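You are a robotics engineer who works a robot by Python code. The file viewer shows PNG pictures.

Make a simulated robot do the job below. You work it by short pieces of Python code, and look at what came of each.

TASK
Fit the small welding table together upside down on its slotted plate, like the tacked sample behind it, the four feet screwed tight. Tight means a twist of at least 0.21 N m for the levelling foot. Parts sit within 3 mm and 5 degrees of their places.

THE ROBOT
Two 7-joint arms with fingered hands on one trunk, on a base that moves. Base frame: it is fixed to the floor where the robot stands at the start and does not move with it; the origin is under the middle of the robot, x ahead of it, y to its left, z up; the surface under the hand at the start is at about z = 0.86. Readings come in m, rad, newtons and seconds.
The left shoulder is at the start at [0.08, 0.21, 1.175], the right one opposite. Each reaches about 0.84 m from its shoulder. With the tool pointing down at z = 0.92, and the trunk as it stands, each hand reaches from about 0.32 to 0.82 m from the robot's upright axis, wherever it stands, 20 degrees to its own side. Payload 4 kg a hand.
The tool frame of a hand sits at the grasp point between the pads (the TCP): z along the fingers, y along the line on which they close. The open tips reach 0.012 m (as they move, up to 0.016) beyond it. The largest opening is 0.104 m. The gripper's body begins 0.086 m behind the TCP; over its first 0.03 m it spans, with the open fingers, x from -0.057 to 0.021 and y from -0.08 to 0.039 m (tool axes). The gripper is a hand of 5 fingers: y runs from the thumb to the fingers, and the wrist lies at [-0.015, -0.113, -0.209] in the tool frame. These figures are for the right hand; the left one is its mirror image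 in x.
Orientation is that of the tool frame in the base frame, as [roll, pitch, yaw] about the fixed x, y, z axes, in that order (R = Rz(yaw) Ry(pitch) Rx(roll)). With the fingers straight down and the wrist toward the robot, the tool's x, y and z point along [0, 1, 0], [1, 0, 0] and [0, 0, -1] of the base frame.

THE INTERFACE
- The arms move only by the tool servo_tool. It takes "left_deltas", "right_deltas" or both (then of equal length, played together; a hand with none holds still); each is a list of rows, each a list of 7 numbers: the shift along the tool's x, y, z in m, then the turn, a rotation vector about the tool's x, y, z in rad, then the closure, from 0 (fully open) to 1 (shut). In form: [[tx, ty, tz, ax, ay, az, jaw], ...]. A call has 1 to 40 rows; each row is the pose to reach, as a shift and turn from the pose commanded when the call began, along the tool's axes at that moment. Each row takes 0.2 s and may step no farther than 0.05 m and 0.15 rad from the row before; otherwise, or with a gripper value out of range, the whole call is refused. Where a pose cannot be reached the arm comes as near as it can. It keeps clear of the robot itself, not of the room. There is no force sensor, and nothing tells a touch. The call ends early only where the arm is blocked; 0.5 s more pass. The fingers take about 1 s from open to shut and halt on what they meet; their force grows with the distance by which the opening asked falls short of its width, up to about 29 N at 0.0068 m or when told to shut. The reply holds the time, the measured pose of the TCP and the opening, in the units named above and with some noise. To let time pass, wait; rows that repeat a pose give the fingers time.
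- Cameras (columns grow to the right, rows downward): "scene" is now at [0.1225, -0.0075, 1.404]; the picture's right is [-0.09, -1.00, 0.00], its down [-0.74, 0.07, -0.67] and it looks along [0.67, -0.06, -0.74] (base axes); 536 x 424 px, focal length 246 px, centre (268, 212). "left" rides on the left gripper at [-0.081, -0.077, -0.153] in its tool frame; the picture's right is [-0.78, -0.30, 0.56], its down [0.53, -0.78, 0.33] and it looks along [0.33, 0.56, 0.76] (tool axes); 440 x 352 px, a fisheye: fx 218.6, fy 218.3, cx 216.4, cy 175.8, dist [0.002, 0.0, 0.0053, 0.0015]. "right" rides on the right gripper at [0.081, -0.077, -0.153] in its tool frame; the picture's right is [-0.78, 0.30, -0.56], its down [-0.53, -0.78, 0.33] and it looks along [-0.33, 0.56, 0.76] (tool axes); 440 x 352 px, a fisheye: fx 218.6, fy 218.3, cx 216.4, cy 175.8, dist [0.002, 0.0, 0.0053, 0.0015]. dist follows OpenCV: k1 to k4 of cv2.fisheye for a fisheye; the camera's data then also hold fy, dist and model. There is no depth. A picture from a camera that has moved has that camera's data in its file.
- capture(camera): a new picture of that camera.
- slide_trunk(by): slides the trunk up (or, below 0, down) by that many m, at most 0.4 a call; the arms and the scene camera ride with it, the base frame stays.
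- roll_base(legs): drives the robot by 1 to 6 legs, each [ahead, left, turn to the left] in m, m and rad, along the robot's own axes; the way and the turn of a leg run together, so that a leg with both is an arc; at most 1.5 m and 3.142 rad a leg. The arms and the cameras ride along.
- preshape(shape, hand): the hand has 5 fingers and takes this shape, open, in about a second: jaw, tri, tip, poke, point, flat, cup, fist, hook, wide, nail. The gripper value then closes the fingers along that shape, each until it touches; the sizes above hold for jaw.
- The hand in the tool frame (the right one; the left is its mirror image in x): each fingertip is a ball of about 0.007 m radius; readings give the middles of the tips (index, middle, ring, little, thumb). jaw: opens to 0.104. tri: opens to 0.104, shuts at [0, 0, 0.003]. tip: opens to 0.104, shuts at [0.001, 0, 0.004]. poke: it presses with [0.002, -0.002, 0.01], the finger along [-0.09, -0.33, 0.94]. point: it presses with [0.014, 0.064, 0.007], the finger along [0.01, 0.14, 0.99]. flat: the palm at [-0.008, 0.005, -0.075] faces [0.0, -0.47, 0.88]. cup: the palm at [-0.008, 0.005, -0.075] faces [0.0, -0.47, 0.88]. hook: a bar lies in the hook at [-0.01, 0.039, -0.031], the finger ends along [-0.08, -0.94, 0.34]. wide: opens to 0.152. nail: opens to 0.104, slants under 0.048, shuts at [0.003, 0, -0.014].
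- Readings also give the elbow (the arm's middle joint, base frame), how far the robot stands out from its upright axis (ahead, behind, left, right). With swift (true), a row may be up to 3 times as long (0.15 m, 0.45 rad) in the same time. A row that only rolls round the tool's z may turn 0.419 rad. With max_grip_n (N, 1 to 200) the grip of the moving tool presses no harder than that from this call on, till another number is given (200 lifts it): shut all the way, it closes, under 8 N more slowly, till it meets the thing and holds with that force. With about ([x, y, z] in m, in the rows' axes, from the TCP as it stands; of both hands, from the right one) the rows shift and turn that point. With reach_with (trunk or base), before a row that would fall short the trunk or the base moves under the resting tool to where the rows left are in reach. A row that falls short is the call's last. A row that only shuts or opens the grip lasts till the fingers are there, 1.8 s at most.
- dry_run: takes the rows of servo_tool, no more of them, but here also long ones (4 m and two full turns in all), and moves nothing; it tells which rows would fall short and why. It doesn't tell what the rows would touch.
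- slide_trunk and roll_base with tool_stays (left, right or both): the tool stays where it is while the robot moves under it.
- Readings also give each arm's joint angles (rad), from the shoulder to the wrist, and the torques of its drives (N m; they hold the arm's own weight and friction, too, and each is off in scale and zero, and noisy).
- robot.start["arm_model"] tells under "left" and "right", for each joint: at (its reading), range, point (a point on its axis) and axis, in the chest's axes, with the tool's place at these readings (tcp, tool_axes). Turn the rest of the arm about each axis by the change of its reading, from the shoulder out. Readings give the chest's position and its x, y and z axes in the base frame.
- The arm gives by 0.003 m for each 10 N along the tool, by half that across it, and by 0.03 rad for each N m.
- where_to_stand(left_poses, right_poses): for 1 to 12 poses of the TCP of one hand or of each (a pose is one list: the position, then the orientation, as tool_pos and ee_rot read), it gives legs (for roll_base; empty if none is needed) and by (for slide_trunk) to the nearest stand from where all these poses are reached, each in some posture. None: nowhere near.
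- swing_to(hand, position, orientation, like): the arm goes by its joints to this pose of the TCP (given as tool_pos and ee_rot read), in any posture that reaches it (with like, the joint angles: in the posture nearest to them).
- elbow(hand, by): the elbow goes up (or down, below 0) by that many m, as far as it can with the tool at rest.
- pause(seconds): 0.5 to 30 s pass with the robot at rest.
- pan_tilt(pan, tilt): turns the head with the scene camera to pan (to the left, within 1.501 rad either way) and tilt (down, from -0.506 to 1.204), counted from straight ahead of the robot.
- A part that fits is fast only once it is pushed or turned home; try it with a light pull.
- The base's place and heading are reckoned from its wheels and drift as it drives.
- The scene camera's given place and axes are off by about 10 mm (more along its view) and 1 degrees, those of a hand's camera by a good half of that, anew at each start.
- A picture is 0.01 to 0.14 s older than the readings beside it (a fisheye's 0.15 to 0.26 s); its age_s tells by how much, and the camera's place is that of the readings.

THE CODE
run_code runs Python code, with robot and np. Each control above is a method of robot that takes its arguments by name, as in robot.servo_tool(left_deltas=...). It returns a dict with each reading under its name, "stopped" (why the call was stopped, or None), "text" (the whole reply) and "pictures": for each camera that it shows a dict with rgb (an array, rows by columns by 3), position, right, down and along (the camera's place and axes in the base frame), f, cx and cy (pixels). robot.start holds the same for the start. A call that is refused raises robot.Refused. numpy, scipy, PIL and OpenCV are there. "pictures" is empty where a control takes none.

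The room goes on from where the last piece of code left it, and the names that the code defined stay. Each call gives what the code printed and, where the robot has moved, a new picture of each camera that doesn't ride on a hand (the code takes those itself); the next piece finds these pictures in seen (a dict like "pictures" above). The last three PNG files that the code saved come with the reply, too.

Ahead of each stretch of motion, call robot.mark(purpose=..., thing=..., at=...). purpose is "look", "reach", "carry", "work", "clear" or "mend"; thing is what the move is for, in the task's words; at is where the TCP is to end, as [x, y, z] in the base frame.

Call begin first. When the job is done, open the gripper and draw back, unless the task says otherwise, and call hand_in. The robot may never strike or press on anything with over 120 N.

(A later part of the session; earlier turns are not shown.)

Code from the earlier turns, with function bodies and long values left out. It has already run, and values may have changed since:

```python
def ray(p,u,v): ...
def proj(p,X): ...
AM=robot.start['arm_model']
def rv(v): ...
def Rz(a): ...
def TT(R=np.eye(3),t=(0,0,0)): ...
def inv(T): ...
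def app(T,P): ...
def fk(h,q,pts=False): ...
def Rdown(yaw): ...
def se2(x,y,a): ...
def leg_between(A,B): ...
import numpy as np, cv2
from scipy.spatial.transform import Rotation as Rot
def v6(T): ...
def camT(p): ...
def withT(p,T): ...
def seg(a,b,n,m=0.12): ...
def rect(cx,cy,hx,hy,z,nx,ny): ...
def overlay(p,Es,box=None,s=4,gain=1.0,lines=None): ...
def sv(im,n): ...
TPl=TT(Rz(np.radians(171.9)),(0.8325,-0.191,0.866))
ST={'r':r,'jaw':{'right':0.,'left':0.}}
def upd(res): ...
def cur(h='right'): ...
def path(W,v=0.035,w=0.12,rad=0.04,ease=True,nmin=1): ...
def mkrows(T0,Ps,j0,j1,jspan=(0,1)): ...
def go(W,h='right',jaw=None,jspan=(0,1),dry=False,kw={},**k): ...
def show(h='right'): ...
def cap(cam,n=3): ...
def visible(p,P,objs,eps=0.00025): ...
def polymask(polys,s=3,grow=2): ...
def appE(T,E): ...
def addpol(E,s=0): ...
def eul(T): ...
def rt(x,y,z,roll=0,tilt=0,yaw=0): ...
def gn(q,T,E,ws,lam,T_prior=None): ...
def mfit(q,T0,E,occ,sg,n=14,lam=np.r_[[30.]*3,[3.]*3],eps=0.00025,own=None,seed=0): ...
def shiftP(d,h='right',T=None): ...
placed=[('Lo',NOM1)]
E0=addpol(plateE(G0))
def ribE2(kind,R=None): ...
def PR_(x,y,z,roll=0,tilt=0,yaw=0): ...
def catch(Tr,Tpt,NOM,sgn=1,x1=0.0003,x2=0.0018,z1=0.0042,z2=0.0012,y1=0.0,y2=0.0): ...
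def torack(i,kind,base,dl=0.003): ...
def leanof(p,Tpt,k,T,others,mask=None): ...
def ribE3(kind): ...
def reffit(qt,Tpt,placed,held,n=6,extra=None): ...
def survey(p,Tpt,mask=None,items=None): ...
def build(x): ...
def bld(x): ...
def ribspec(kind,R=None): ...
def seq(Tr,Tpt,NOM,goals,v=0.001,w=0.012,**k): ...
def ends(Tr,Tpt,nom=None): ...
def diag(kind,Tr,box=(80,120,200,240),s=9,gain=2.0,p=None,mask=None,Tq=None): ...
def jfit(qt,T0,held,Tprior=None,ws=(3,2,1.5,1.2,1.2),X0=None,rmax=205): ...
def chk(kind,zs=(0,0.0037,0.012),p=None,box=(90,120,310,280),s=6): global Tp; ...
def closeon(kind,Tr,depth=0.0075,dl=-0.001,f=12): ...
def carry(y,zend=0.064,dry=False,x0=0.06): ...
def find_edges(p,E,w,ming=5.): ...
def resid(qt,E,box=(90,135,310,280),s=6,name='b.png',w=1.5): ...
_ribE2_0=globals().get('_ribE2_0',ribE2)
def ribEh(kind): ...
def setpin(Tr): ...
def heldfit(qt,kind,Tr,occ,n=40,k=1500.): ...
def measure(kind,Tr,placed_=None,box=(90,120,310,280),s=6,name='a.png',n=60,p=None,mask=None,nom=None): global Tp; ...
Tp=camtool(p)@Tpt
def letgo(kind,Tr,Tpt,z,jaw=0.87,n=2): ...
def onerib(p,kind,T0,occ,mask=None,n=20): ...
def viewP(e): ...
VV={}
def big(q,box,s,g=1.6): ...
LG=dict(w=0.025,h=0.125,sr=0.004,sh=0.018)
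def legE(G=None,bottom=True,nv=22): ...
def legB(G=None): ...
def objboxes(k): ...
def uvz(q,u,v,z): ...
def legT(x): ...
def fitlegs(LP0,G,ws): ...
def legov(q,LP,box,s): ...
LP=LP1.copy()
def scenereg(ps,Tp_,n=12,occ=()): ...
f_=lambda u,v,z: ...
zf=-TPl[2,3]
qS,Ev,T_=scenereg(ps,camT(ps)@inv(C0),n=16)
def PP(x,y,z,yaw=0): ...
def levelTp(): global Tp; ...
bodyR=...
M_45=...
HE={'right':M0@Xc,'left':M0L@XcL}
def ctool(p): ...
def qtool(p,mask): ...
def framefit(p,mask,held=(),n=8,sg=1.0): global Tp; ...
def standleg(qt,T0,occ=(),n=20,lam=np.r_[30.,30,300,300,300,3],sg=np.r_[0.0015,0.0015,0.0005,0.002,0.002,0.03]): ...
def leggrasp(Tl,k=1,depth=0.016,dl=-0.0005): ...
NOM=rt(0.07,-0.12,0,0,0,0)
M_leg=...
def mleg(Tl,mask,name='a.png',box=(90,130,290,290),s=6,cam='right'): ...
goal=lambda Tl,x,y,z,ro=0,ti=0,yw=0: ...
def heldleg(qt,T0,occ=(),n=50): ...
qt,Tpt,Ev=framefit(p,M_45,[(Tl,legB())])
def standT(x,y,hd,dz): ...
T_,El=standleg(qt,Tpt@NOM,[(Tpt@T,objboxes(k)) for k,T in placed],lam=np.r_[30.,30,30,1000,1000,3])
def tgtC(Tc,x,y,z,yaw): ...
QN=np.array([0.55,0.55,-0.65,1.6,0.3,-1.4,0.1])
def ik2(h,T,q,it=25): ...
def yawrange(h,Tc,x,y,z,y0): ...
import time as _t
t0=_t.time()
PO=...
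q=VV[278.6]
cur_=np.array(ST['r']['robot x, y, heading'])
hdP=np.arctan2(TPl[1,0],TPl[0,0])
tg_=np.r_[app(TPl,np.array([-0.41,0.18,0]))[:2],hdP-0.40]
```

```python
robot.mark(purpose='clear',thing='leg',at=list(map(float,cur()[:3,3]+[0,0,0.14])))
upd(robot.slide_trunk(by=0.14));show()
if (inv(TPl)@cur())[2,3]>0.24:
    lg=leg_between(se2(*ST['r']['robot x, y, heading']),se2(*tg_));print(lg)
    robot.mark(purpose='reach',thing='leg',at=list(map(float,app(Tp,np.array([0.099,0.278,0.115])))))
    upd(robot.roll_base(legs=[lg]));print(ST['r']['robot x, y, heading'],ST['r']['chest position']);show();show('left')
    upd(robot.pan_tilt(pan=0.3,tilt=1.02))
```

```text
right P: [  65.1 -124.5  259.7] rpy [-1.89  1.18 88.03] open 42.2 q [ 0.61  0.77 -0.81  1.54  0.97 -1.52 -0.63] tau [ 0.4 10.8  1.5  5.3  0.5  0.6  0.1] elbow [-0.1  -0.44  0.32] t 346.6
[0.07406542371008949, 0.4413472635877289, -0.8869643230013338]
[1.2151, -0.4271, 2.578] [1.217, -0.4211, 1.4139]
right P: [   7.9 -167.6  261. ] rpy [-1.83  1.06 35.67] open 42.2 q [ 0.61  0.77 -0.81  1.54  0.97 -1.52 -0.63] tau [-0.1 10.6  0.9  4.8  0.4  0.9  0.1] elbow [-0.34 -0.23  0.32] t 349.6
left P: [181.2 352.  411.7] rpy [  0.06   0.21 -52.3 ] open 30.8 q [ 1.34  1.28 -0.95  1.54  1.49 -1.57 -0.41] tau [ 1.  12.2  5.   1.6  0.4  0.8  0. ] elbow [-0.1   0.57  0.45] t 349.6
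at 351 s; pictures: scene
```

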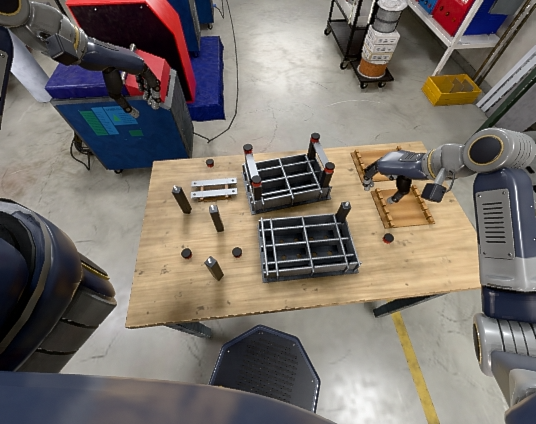

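```python
pL=cap('left',4);pR=cap('right',4);ps=cap('scene',4)
def frameE(step=3):
    return np.vstack([addpol(E0)[::step]]+[appE(T,addpol(_ribE2_0(k)[:,:6])[np.abs(_ribE2_0(k)[:,2]-ribspec(k)[1])<1e-6][::step]) for k,T in placed if k[0] in 'LS']+[appE(T,legE()[::2]) for k,T in placed if k=='G'])
for nm,p_ in(('a',pL),('b',pR)):
    q=withT(p_,HE[p_['cam']]);sv(overlay(q,[appE(inv(ctool(p_))@Tp,frameE())],None,3,gain=1.3),nm+'.png')
```

```text
at 351 s; pictures: a.png, b.png
```

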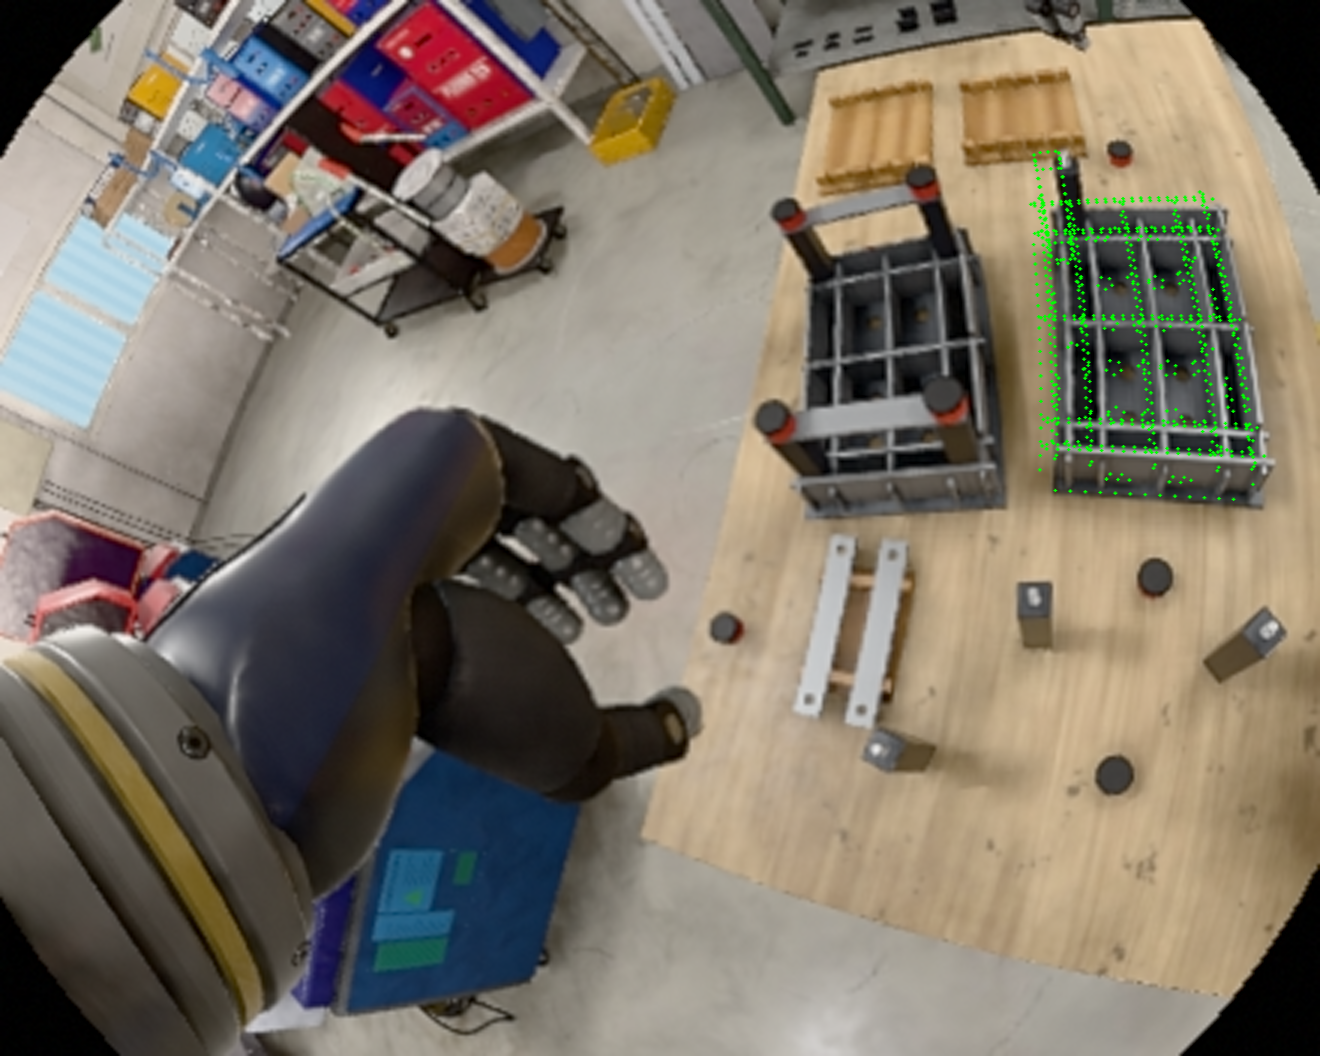

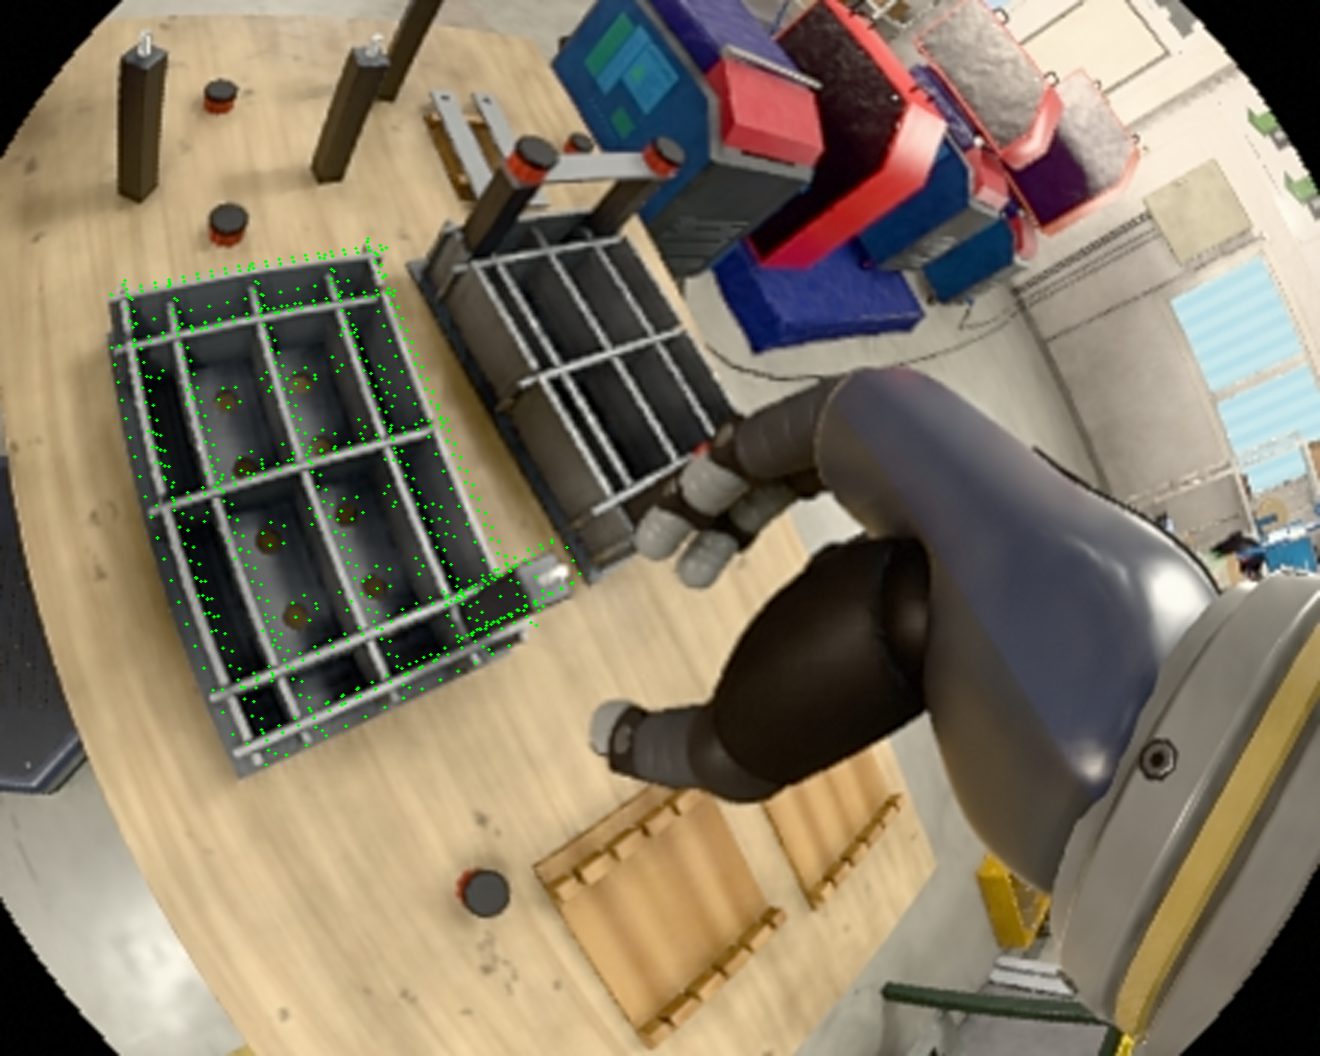

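```python
def flipmask(M): 
    out=np.zeros_like(M);u=np.arange(440);src=np.round(2*216.4-u).astype(int);ok=(src>=0)&(src<440);out[:,ok]=M[:,src[ok]];return out
def grow(M,g): return cv2.dilate(M.astype(np.uint8),np.ones((2*g+1,2*g+1),np.uint8))>0
ML_45=grow(flipmask(M_45),2);ML_leg=grow(flipmask(M_leg),1)
def coarse(p,mask,Tp0,rng=0.012,st=0.004):
    qt=qtool(p,mask);T0=inv(ctool(p))@Tp0
    E=np.vstack([appE(T,_ribE2_0(k)[np.abs(_ribE2_0(k)[:,2]-ribspec(k)[1])<1e-6][::3]) for k,T in placed if k[0] in 'LS']+[addpol(E0)[::2]])
    E=E[visible(qt,appE(T0,E),[(T0@T,objboxes(k)) for k,T in placed])];best=None
    for dx in np.arange(-rng,rng+1e-6,st):
        for dy in np.arange(-rng,rng+1e-6,st):
            c=gn(qt,T0@rt(dx,dy,0),E,(3,2,1.5),np.r_[[30.]*3,[100.,100,30]])
            if best is None or c[1]>best[1]:best=c
    print('coarse',round(best[1]),best[2],round(best[3],2));return ctool(p)@best[0]
Tp_old=Tp.copy();TPH={}
for p_,m_ in((pR,M_45),(pL,ML_45)):
    Tp=coarse(p_,m_,Tp_old,rng=0.016);qt,Tpt,Ev=framefit(p_,m_);TPH[p_['cam']]=Tp.copy()
    VV[p_['cam']+'351']=withT(p_,inv(Tpt)@HE[p_['cam']])
    sv(overlay(qt,[Ev[::2]],(30,0,250,270) if p_['cam']=='right' else (220,40,440,290),4,gain=1.3),'a.png' if p_['cam']=='right' else 'b.png')
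```

```text
coarse 2997 609 0.27
frame 2488 pts 0.25 px [ -9.1  -8.9   3.4   2.7  -0.4 -34.7]
coarse 2643 591 0.34
frame 1946 pts 0.31 px [-18.9  -1.4  -1.8  17.8   8.8 -36.7]
at 351 s; pictures: a.png, b.png
```

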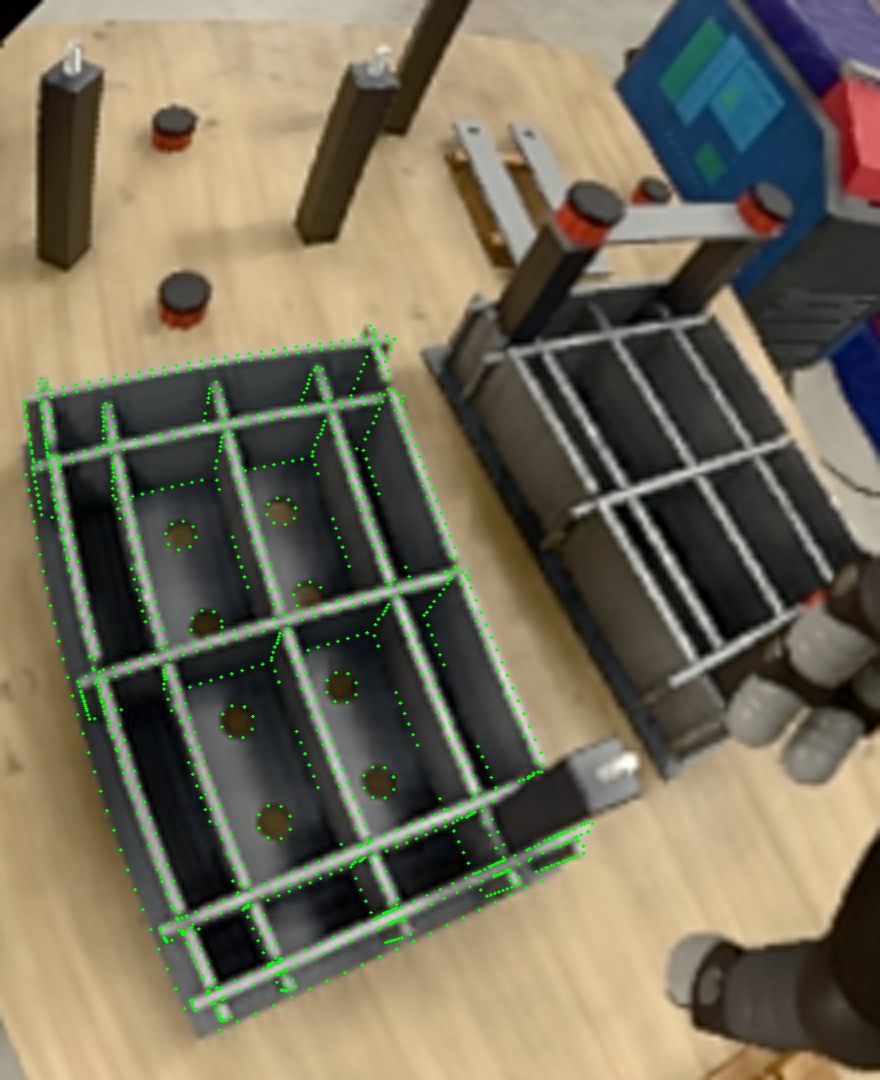

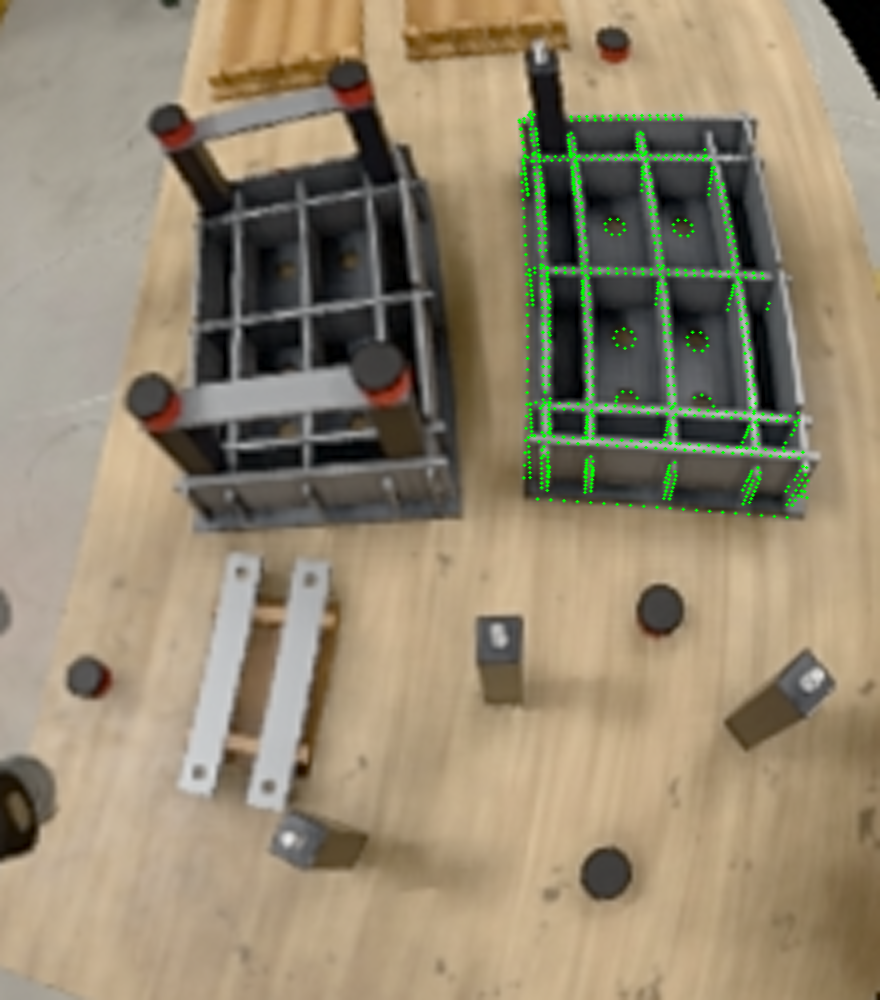

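```python
TPl_old=TPl.copy()
e=v6(inv(TPl)@TPH['right']);TPl=TPl@TT(Rz(e[5]),e[:3]);print(eul(inv(TPl)@TPH['right']),eul(inv(TPl)@TPH['left']))
qR_,qL_=VV['right351'],VV['left351']
def tri2(obs):
    A=np.zeros((3,3));b=np.zeros(3)
    for q,u,v in obs:
        d=ray(q,u,v);d/=np.linalg.norm(d);M=np.eye(3)-np.outer(d,d);A+=M;b+=M@q['position']
    X=np.linalg.solve(A,b);return X,[np.round(proj(q,X[None])[0]-[u,v],1).tolist() for q,u,v in obs]
R_=lambda u,v:(qR_,30+u/4-0.375,v/4-0.375);L_=lambda u,v:(qL_,220+u/4-0.375,40+v/4-0.375)
for n,a,b in[('bar1 left hole',(473,131),(268,787)),('bar2 left hole',(527,134),(198,772)),('sample NL foot top',(594,202),(378,363)),('sample FL foot top',(770,199),(150,393)),('f2',(184,290),(660,607)),('f3',(174,119),(607,872)),('f4',(653,189),(86,677)),('leg1 stud top',(630,762),(540,48))]:
    X,e=tri2([R_(*a),L_(*b)]);print(n,(X*1000).round(1),e)
for n,b in[('bar1 right hole',(310,580)),('bar2 right hole',(241,572)),('b1 corners',(296,560)),('',(331,563)),('',(247,802)),('',(283,810))]:print(n,(uvz(*L_(*b),0.014)*1000).round(1))
sv(overlay(qL_,[],(255,165,325,250),13,gain=1.2),'a.png')
```

```text
[ 0.  -0.   0.   2.7 -0.4  0. ] [-10.1   7.2  -5.2  17.8   8.8  -2.1]
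bar1 left hole [235.6 363.1  16.5] [[-0.0, -0.0], [-0.0, -0.0]]
bar2 left hole [284.  363.1  17.6] [[0.3, 0.0], [0.3, 0.2]]
sample NL foot top [173.9 140.4 152.9] [[0.2, 0.0], [0.2, 0.1]]
sample FL foot top [310.1 158.6 153.7] [[-0.1, 0.0], [-0.1, -0.1]]
f2 [  2.7 220.4  14.5] [[0.5, 0.1], [0.4, 0.2]]
f3 [ 14.5 378.5  15.3] [[0.2, 0.0], [0.2, 0.1]]
f4 [388.5 312.8  12.8] [[0.1, -0.0], [0.1, 0.1]]
leg1 stud top [  72.1 -119.2  142.2] [[-1.4, 0.0], [-0.6, -0.4]]
bar1 right hole [236.8 223.8  14. ]
bar2 right hole [287.3 222.8  14. ]
b1 corners [249.2 210.7  14. ]
 [224.2 210.7  14. ]
 [247.9 375.2  14. ]
 [222.9 375.5  14. ]
at 351 s; pictures: a.png
```

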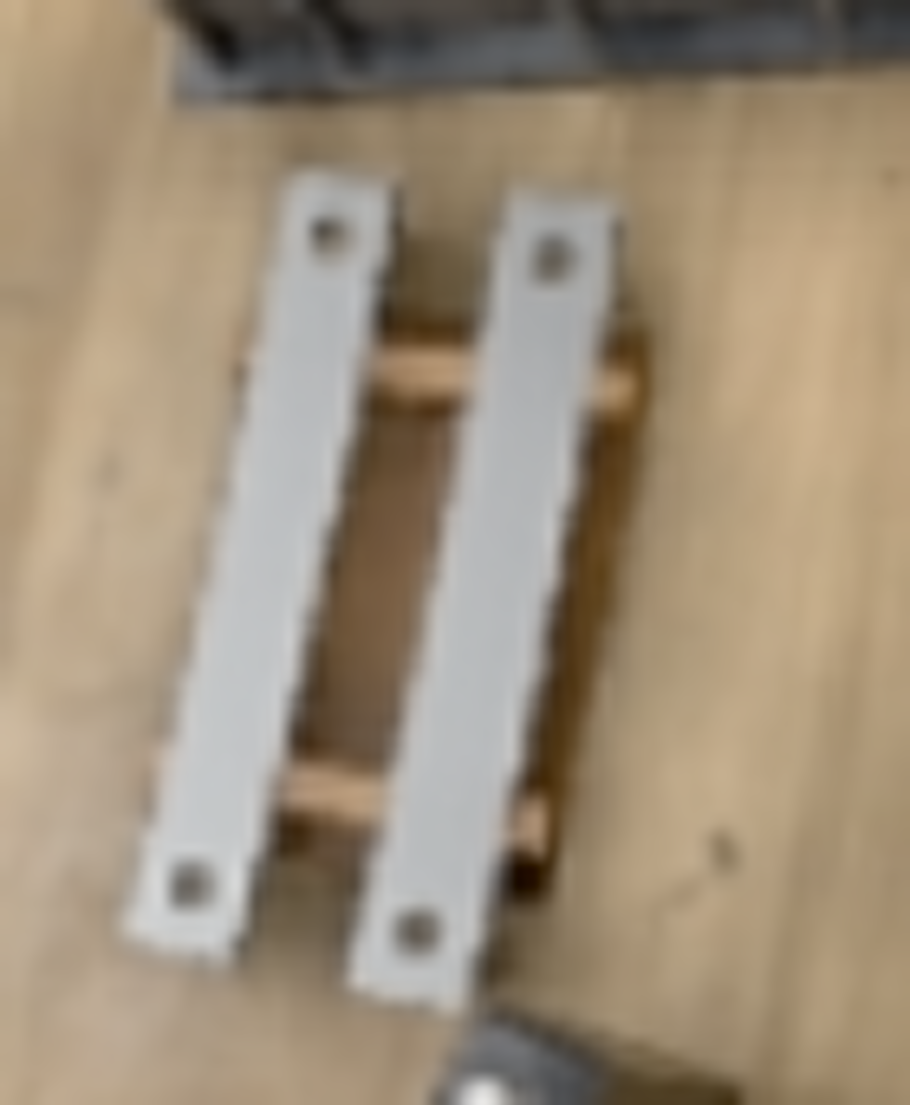

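```python
def PPh(h,x,y,z,yaw=0): return TPH[h]@TT(Rdown(yaw),(x,y,z))
def go2(WL,WR,jl=None,jr=None,jspan=(0,1),dry=False,kw={},**k):
    n=max(len(path([cur('left')]+WL,**k)),len(path([cur('right')]+WR,**k)));rows={}
    for h,W,j in(('left',WL,jl),('right',WR,jr)):
        kk=dict(k,nmin=n);j0=ST['jaw'][h];rows[h+'_deltas']=mkrows(cur(h),path([cur(h)]+W,**kk),j0,j0 if j is None else j,jspan)
    if dry: return robot.dry_run(**rows)['text']
    res=upd(robot.servo_tool(**rows,**kw))
    for h,j in(('left',jl),('right',jr)):
        if j is not None:ST['jaw'][h]=j
    return res
TPH['left']=TPl@TT(t=(-0.006,0.003,-0.003))
x,y,yw=LP[1];GL=PPh('left',x,y,0.115,yw-np.pi/2)
robot.mark(purpose='reach',thing='leg',at=list(map(float,GL[:3,3])))
WL=[PPh('left',x+0.02,y+0.01,0.26,yw-np.pi/2),PPh('left',x,y,0.178,yw-np.pi/2)];WR=[PPh('right',-0.04,-0.38,0.21,0.0)]
print(go2(WL,WR,dry=True,v=0.04,w=0.12,rad=0.05)[:700])
```

```text
every row is in reach
left fingertips at the last pose, as now bent (base frame): [[0.853, -0.458, 1.04], [0.84, -0.469, 1.041], [0.826, -0.479, 1.045], [0.814, -0.487, 1.057], [0.877, -0.496, 1.043]]
right fingertips at the last pose, as now bent (base frame): [[0.92, 0.182, 1.075], [0.923, 0.197, 1.074], [0.961, 0.208, 1.133], [0.964, 0.219, 1.14], [0.979, 0.179, 1.075]]
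at 351 s; pictures: scene
```

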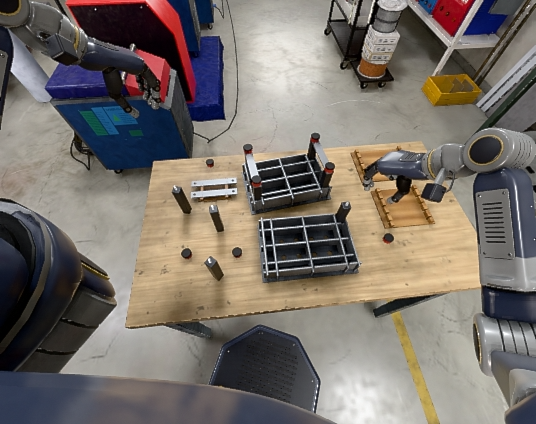

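```python
upd(robot.preshape(shape='tri',hand='left'));ST['jaw']['left']=0.0
go2(WL,WR,jl=0.56,jspan=(0,0.7),v=0.04,w=0.12,rad=0.05);show('left');show()
p=cap('left',4);qt=qtool(p,ML_45)
im=overlay(qt,[appE(inv(ctool(p))@TPH['left'],frameE()),appE(inv(ctool(p))@TPH['left']@legT(LP[1]),legE()),np.array(ST['r']['left_fingertips'])],None,3,gain=1.3);sv(im,'a.png')
```

```text
left P: [-70.7 287.7 174.1] rpy [  0.17   0.03 -40.57] open 45.2 q [ 1.43 -0.63 -0.42  2.33  0.39 -1.63 -1.37] tau [ 0.9 -1.7 -0.8  5.6  0.8  0.   0.1] elbow [-0.36  0.18  0.31] t 355.8
right P: [ -41.8 -379.5  208.4] rpy [ 0.52 -0.03 -0.18] open 42.2 q [ 0.92  0.7  -0.64  1.34  0.8  -1.38 -0.62] tau [ 0.7 11.4  1.   6.5  0.6  0.7 -0.1] elbow [-0.38 -0.23  0.31] t 355.8
at 356 s; pictures: scene, a.png
```

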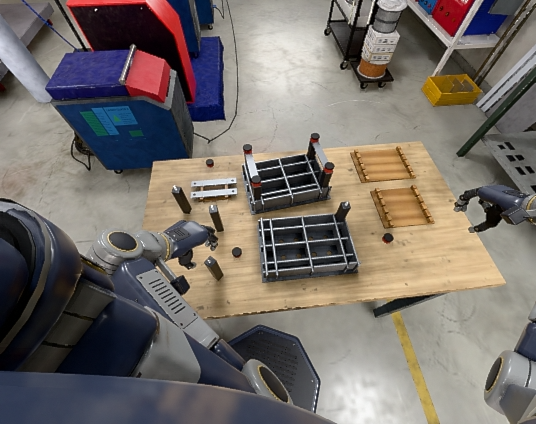

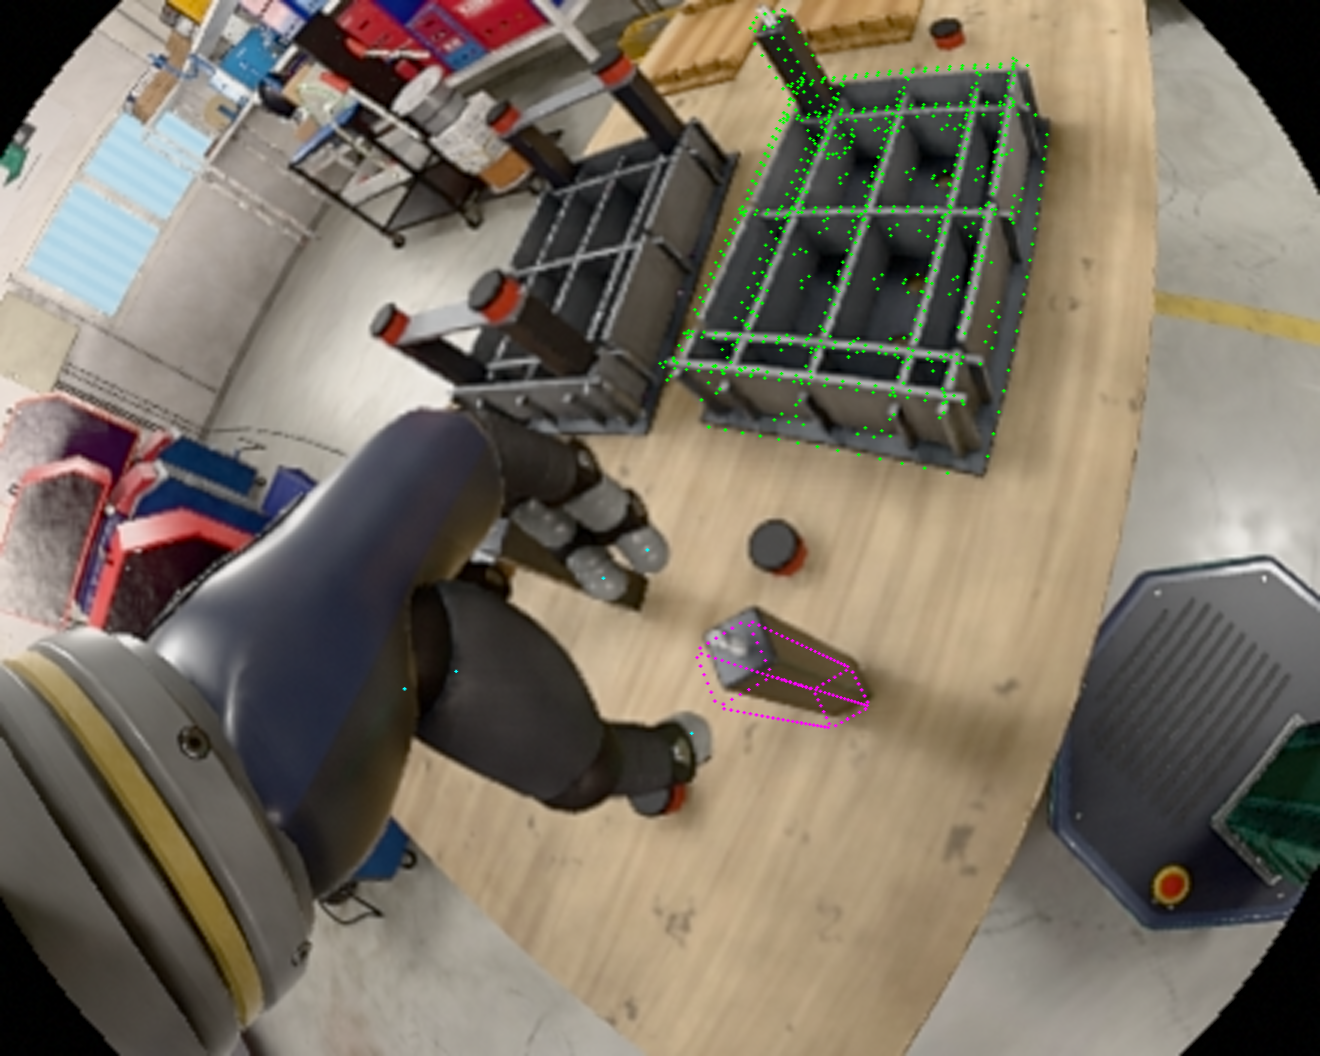

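```python
Tp=coarse(p,ML_45,TPH['left'],rng=0.008);qt,Tpt,Ev=framefit(p,ML_45);TPH['left']=Tp.copy()
VV['left356']=withT(p,inv(Tpt)@HE['left'])
Tl,El=standleg(qt,Tpt@legT(LP[1]),n=40);print('leg on plate',eul(inv(Tpt)@Tl))
def leggrasp(Tl,k=1,depth=0.016,h='right'):
    return Tl@TT(Rdown(k*np.pi/2),(0,0,LG['h']-depth+0.003))@TT(t=(-0.0005 if h=='right' else 0.0005,0.0012,0))
print('grasp',eul(leggrasp(Tl,-1,h='left')))
sv(overlay(qt,[El,Ev[::2]],(180,0,400,260),4,gain=1.4),'a.png')
print(eul(inv(ctool(p))@cur('left')))
```

```text
coarse 2351 540 0.37
frame 2032 pts 0.31 px [-6.2 -0.5 -8.7 11.7  6.9  1.6]
leg 94 pts 0.31 px score 368 [ 0.2 -3.  -1.1 -0.4  1.3 -8.2]
leg on plate [-61.8 281.8  -5.1  -0.4   1.3 859.2]
grasp [-4.2  7.8 69.  17.4 -1.4  1.7]
[-0.5 -0.4  0.3  5.5 -1.5 -0.1]
at 356 s; pictures: a.png
```

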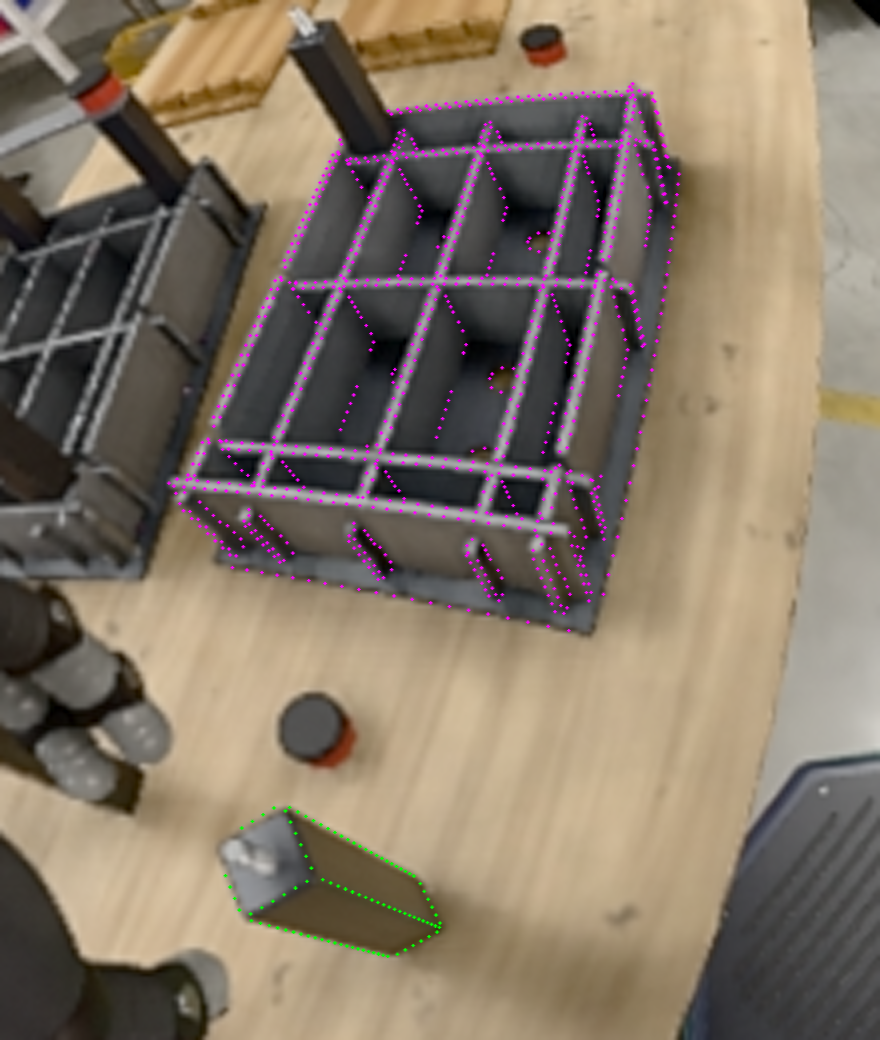

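```python
errs=[]
for key,p_ in(('left351',pL),('left356',p)):
    Tpt_=HE['left']@inv(camT(VV[key]));want=inv(ctool(p_))@TPl
    errs.append(Rot.from_matrix(want[:3,:3]@Tpt_[:3,:3].T).as_rotvec());print((errs[-1]*1000).round(1))
dR=TT(rv(np.mean(errs,0)));HE['left']=dR@HE['left'];Tl=dR@Tl;Tpt=dR@Tpt;Tp=ctool(p)@Tpt;TPH['left']=Tp.copy();print(eul(inv(TPl)@Tp))
g=leggrasp(Tl,-1,h='left');print(eul(g));g[:3,:3]=rv([0,0,v6(g)[5]])
A=cur('left');Tb=ctool(p)@Tl
W=[A@g@TT(t=(0,0,-0.035)),A@g];print(go(W,'left',dry=True,v=0.025,w=0.06,rad=0.01)[:40])
go(W,'left',v=0.025,w=0.06,rad=0.01);show('left')
p=cap('left',3);qt=qtool(p,ML_45)
Tl,El=standleg(qt,inv(ctool(p))@Tb,n=40);print('left to go',eul(leggrasp(Tl,-1,h='left')))
sv(overlay(qt,[El,np.array(ST['r']['left_fingertips'])],(140,140,320,280),7,gain=1.6),'a.png')
```

```text
[-19.3  -4.6  -1.9]
[-12.8  -4.4   1.6]
[-4.5 -3.  -4.  -2.2 -2.4  1.8]
[-4.5  8.9 68.9  1.3 -5.9  1.6]
every row is in reach
left fingertips at
left P: [-66.7 278.6 106. ] rpy [  0.17  -0.03 -40.57] open 45.2 q [ 1.41 -0.68 -0.37  2.13  0.42 -1.4  -1.5 ] tau [ 0.5 -2.9 -0.7  6.   0.9 -0.1  0.1] elbow [-0.37  0.16  0.32] t 357.2
leg 79 pts 0.37 px score 258 [ -2.3   1.4  -3.1  -0.8   0.3 -78. ]
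left to go [-0.6 -0.9  2.4 -0.5 -4.5 80.4]
at 357 s; pictures: scene, a.png
```

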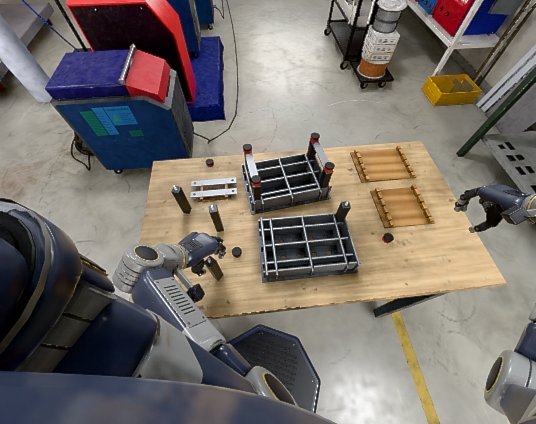

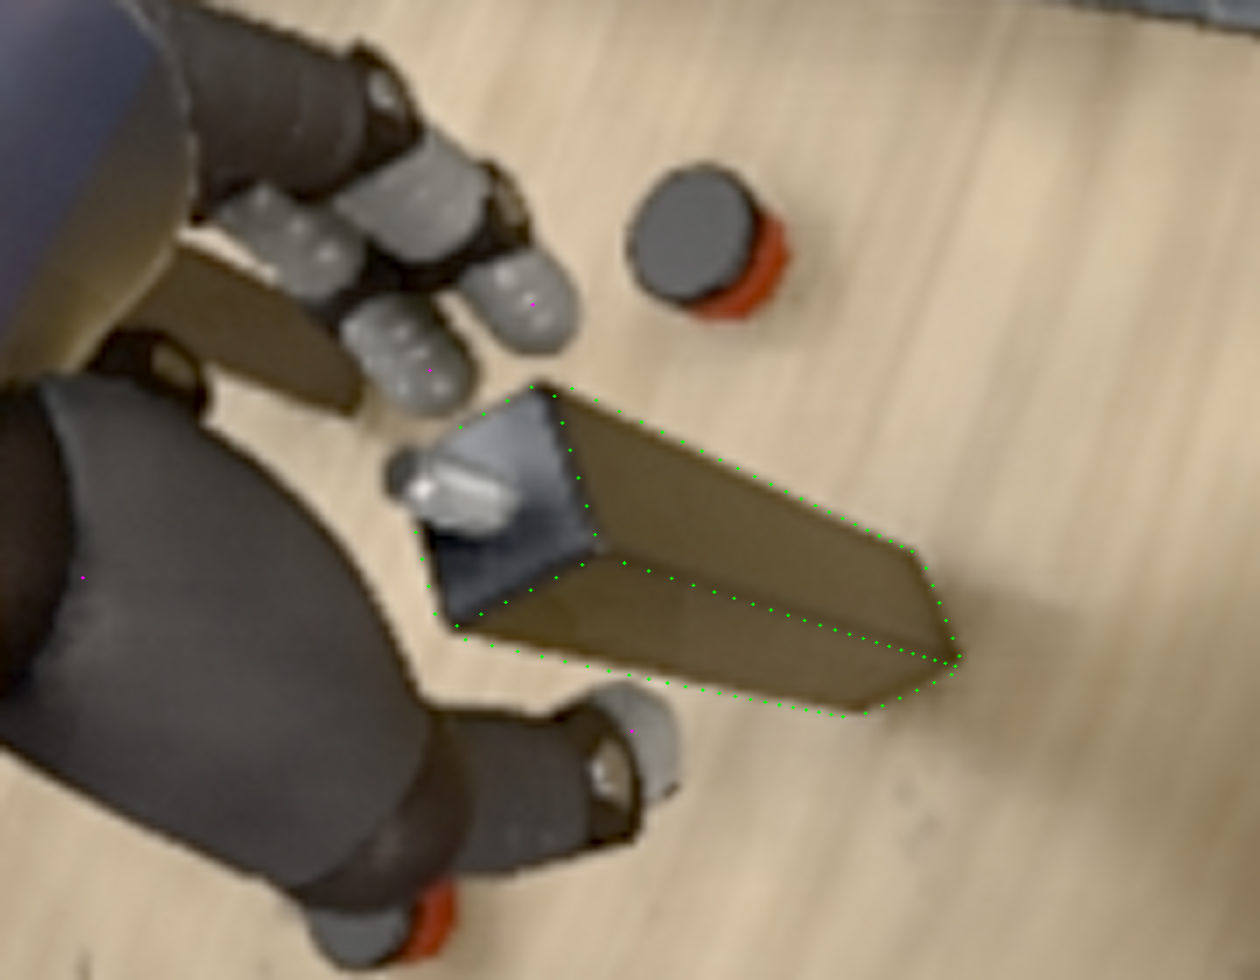

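```python
T0=inv(ctool(p))@Tb
for w in (0.0222,0.0226,0.023,0.0234,0.0238):
    LG['w']=w;T_,El=standleg(qt,T0,n=16,lam=np.r_[30.,30,30,300,300,3]);print('   w',w,'to go',eul(leggrasp(T_,-1,h='left')))
```

```text
leg 76 pts 0.28 px score 301 [-5.4  3.7  4.5 -0.7  0.5  3.6]
   w 0.0222 to go [-3.6 -3.3 -5.2 -0.  -4.7 -1.1]
leg 77 pts 0.23 px score 308 [-4.5  2.8  2.2 -0.5  1.   7.6]
   w 0.0226 to go [-2.6 -2.3 -3.   0.1 -5.2 -5.1]
leg 79 pts 0.26 px score 309 [ -3.5   2.2  -1.   -0.7   0.6 -89.3]
   w 0.023 to go [-1.8 -1.7  0.3 -0.4 -4.8 91.8]
leg 81 pts 0.25 px score 305 [ -2.4   1.1  -4.3  -1.    0.8 -98.3]
   w 0.0234 to go [ -0.7  -0.6   3.5  -0.8  -5.1 100.7]
leg 81 pts 0.27 px score 299 [ -1.1  -0.2  -6.9  -0.9   0.8 -98.8]
   w 0.0238 to go [  0.6   0.7   6.2  -0.6  -5.1 101.3]
at 357 s; pictures: none, as the robot has not moved
```

```python
LGW={'right':0.0236,'left':0.0229};LG['w']=LGW['left']
Tl,El=standleg(qt,T0,n=16,lam=np.r_[30.,30,1000,300,300,60]);print('to go',eul(leggrasp(Tl,-1,h='left')))
D=TT(t=(-0.0016,-0.0014,0));r_=[float(a) for a in v6(D)]
upd(robot.servo_tool(left_deltas=[r_+[0.62],r_+[1.0]],max_grip_n=12));ST['jaw']['left']=1.0;Tl=inv(D)@Tl
NOM=rt(-0.07,-0.12,0,0,0,0)
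robot.mark(purpose='carry',thing='leg',at=list(map(float,app(Tp,np.array([-0.07,-0.12,0.116])))))
go([shiftP([0,0,0.012],'left'),shiftP([0,0,0.075],'left')],'left',v=0.025,rad=0.005);show('left')
p=cap('left',4);qt=qtool(p,ML_leg);Tl,El=heldleg(qt,Tl);print(eul(inv(Tp)@cur('left')@Tl),(np.array(ST['r']['left_fingertips'])[[0,1,4]]*1000).round(1).tolist())
resid(qt,El,(140,130,320,290),7,'a.png')
```

```text
leg 76 pts 0.28 px score 305 [-3.7  2.1 -0.  -0.5  0.9 -0.2]
to go [-1.8 -1.6 -0.7  0.1 -5.2  2.7]
left P: [-68.7 279.3 180.5] rpy [  0.17   0.03 -40.57] open 19.8 q [ 1.42 -0.65 -0.46  2.36  0.36 -1.62 -1.33] tau [ 1.1 -1.4 -1.2  6.1  1.1 -0.   0.1] elbow [-0.37  0.17  0.31] t 360.3
leg 67 pts 0.28 px score 301 moved in hand [   0.9    0.3    0.     3.6    0.8 -116.1]
[-65.2 283.7  70.7   7.3   3.3 742.2] [[-9.2, 15.7, 3.9], [7.9, 17.6, 3.6], [-1.3, -19.2, 3.0]]
at 360 s; pictures: scene, a.png
```

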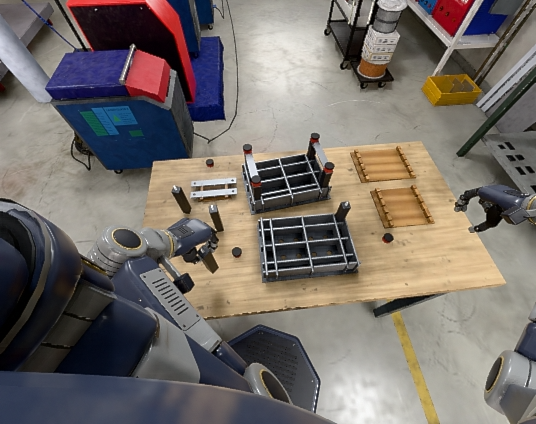

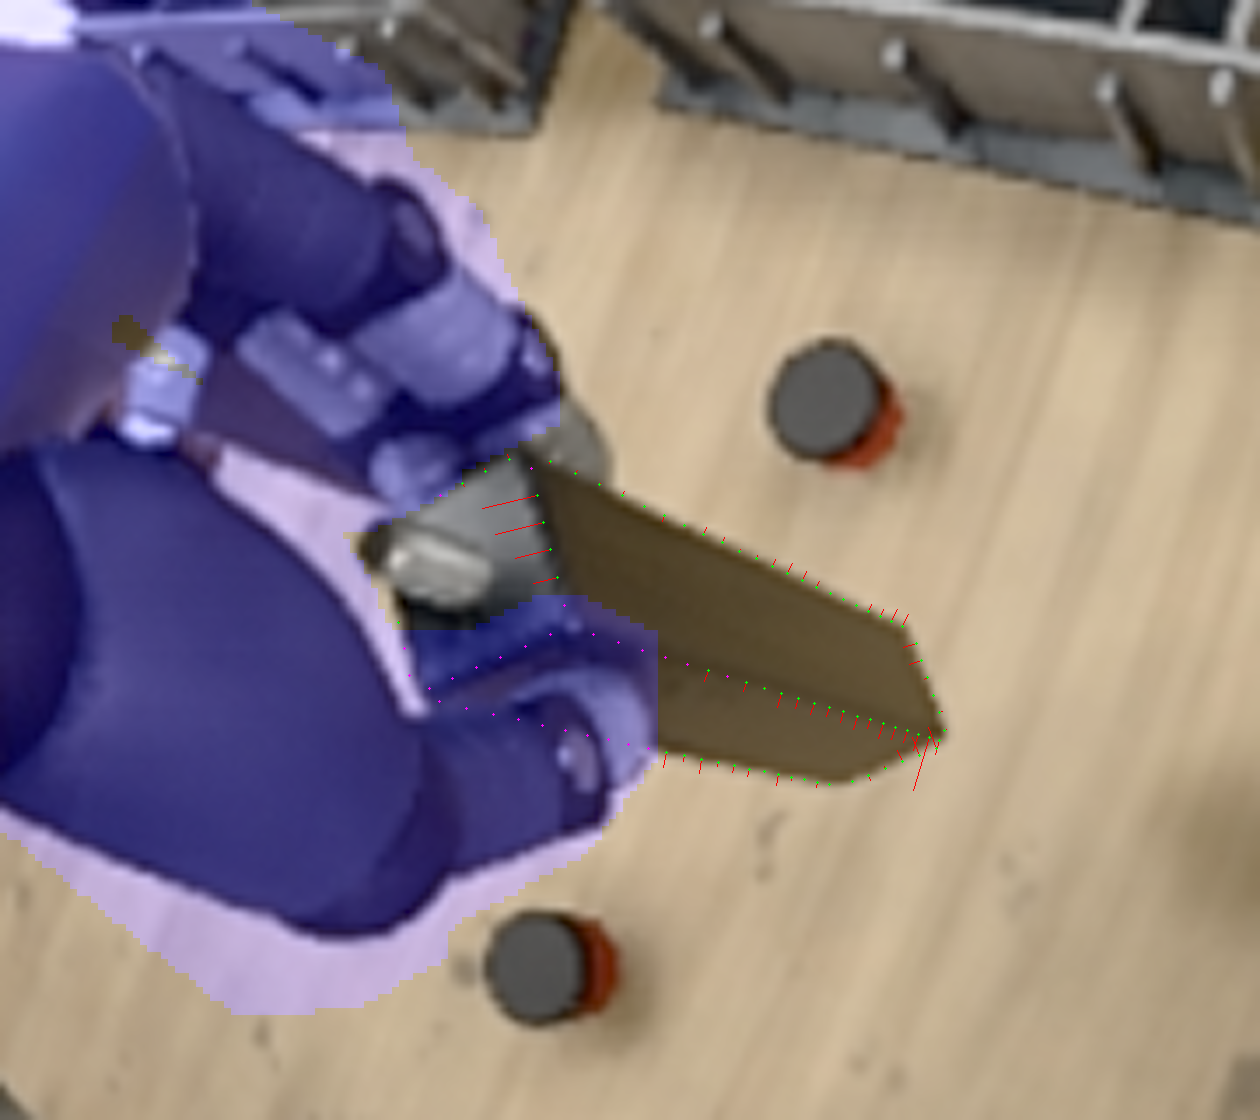

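```python
p=cap('left',12);qt=qtool(p,ML_leg)
im=overlay(qt,[],(185,185,285,250),13,gain=1.0).astype(np.float32);sv(np.clip(255*(im/140)**0.8,0,255),'a.png')
```

```text
at 360 s; pictures: a.png
```

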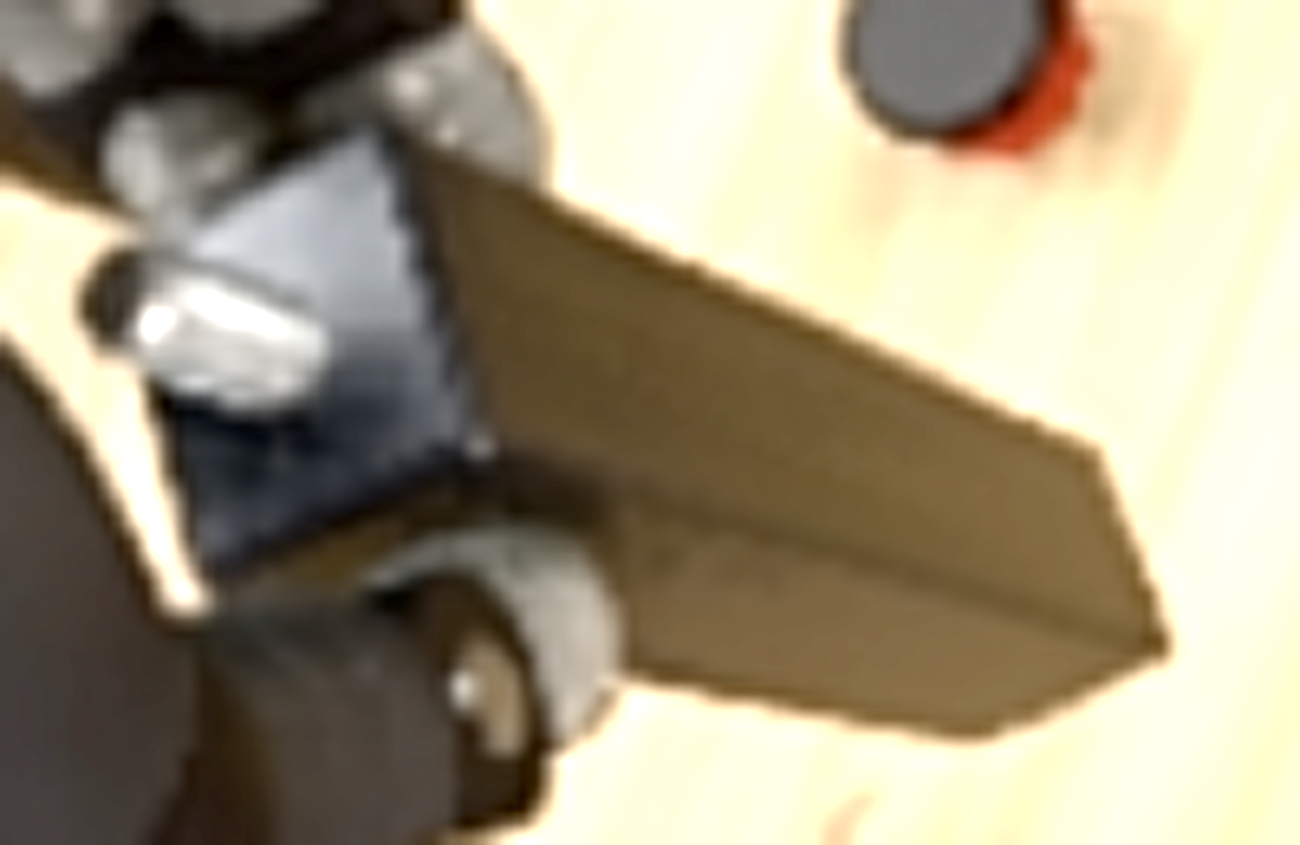

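```python
def legEq(qt,T):
    """edges of a leg for this view: the outline and the end faces"""
    a=LG['w']/2;h=LG['h'];c=app(inv(T),qt['position']);o=[]
    for sx in(-1,1):
        for sy in(-1,1):
            if (sx*c[0]>a)==(sy*c[1]>a): continue
            o.append(seg((sx*a,sy*a,0),(sx*a,sy*a,h),20,0.04))
    o+=[rect(0,0,a,a,h,10,10),rect(0,0,a,a,0,14,14)];return addpol(np.vstack(o))
def standleg(qt,T0,occ=(),n=20,lam=np.r_[30.,30,1000,300,300,3],sg=np.r_[0.0015,0.0015,0.0003,0.002,0.002,0.03]):
    E=legEq(qt,T0);T,v,s=mfit(qt,T0,E,list(occ),sg,n=n,lam=lam,own=legB());print('leg',s,eul(inv(T0)@T));return T,appE(T,E)[v]
def heldleg(qt,T0,occ=(),n=50,kyaw=3):
    c=app(inv(T0),np.array([0,0,0.003]));E0_=legEq(qt,T0);E=E0_.copy();E[:,:3]-=c;B=legB()-np.r_[c,c]
    T,v,s=mfit(qt,T0@TT(t=c),E,list(occ),np.r_[0.001,0.001,0.0002,0.02,0.02,0.03],n=n,own=B,lam=np.r_[60.,60,2500,3,3,kyaw])
    T=T@TT(t=-c);print('leg',s,'moved in hand',eul(TT(t=-c)@inv(T0)@T@TT(t=c)));return T,appE(T,E0_)[v]
Tl0=Tl@rt(0,0,0,0,0,0.116)
ML_leg=flipmask(polymask([bodyR,[(618,675),(640,662),(670,675),(720,680),(720,790),(640,745),(618,705)],[(632,560),(660,515),(680,485),(715,465),(725,430),(835,372),(830,500),(780,545),(760,570),(730,590),(700,575),(650,580)]],s=3,grow=1))
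qt=qtool(p,ML_leg);Tl,El=heldleg(qt,Tl0);print(eul(inv(Tp)@cur('left')@Tl));resid(qt,El,(175,175,295,260),11,'a.png')
```

```text
leg 84 pts 0.28 px score 407 moved in hand [  0.3  -0.   -0.   -3.5   3.1 -61.7]
[-64.9 283.4  70.7   4.    6.  796.5]
at 360 s; pictures: a.png
```

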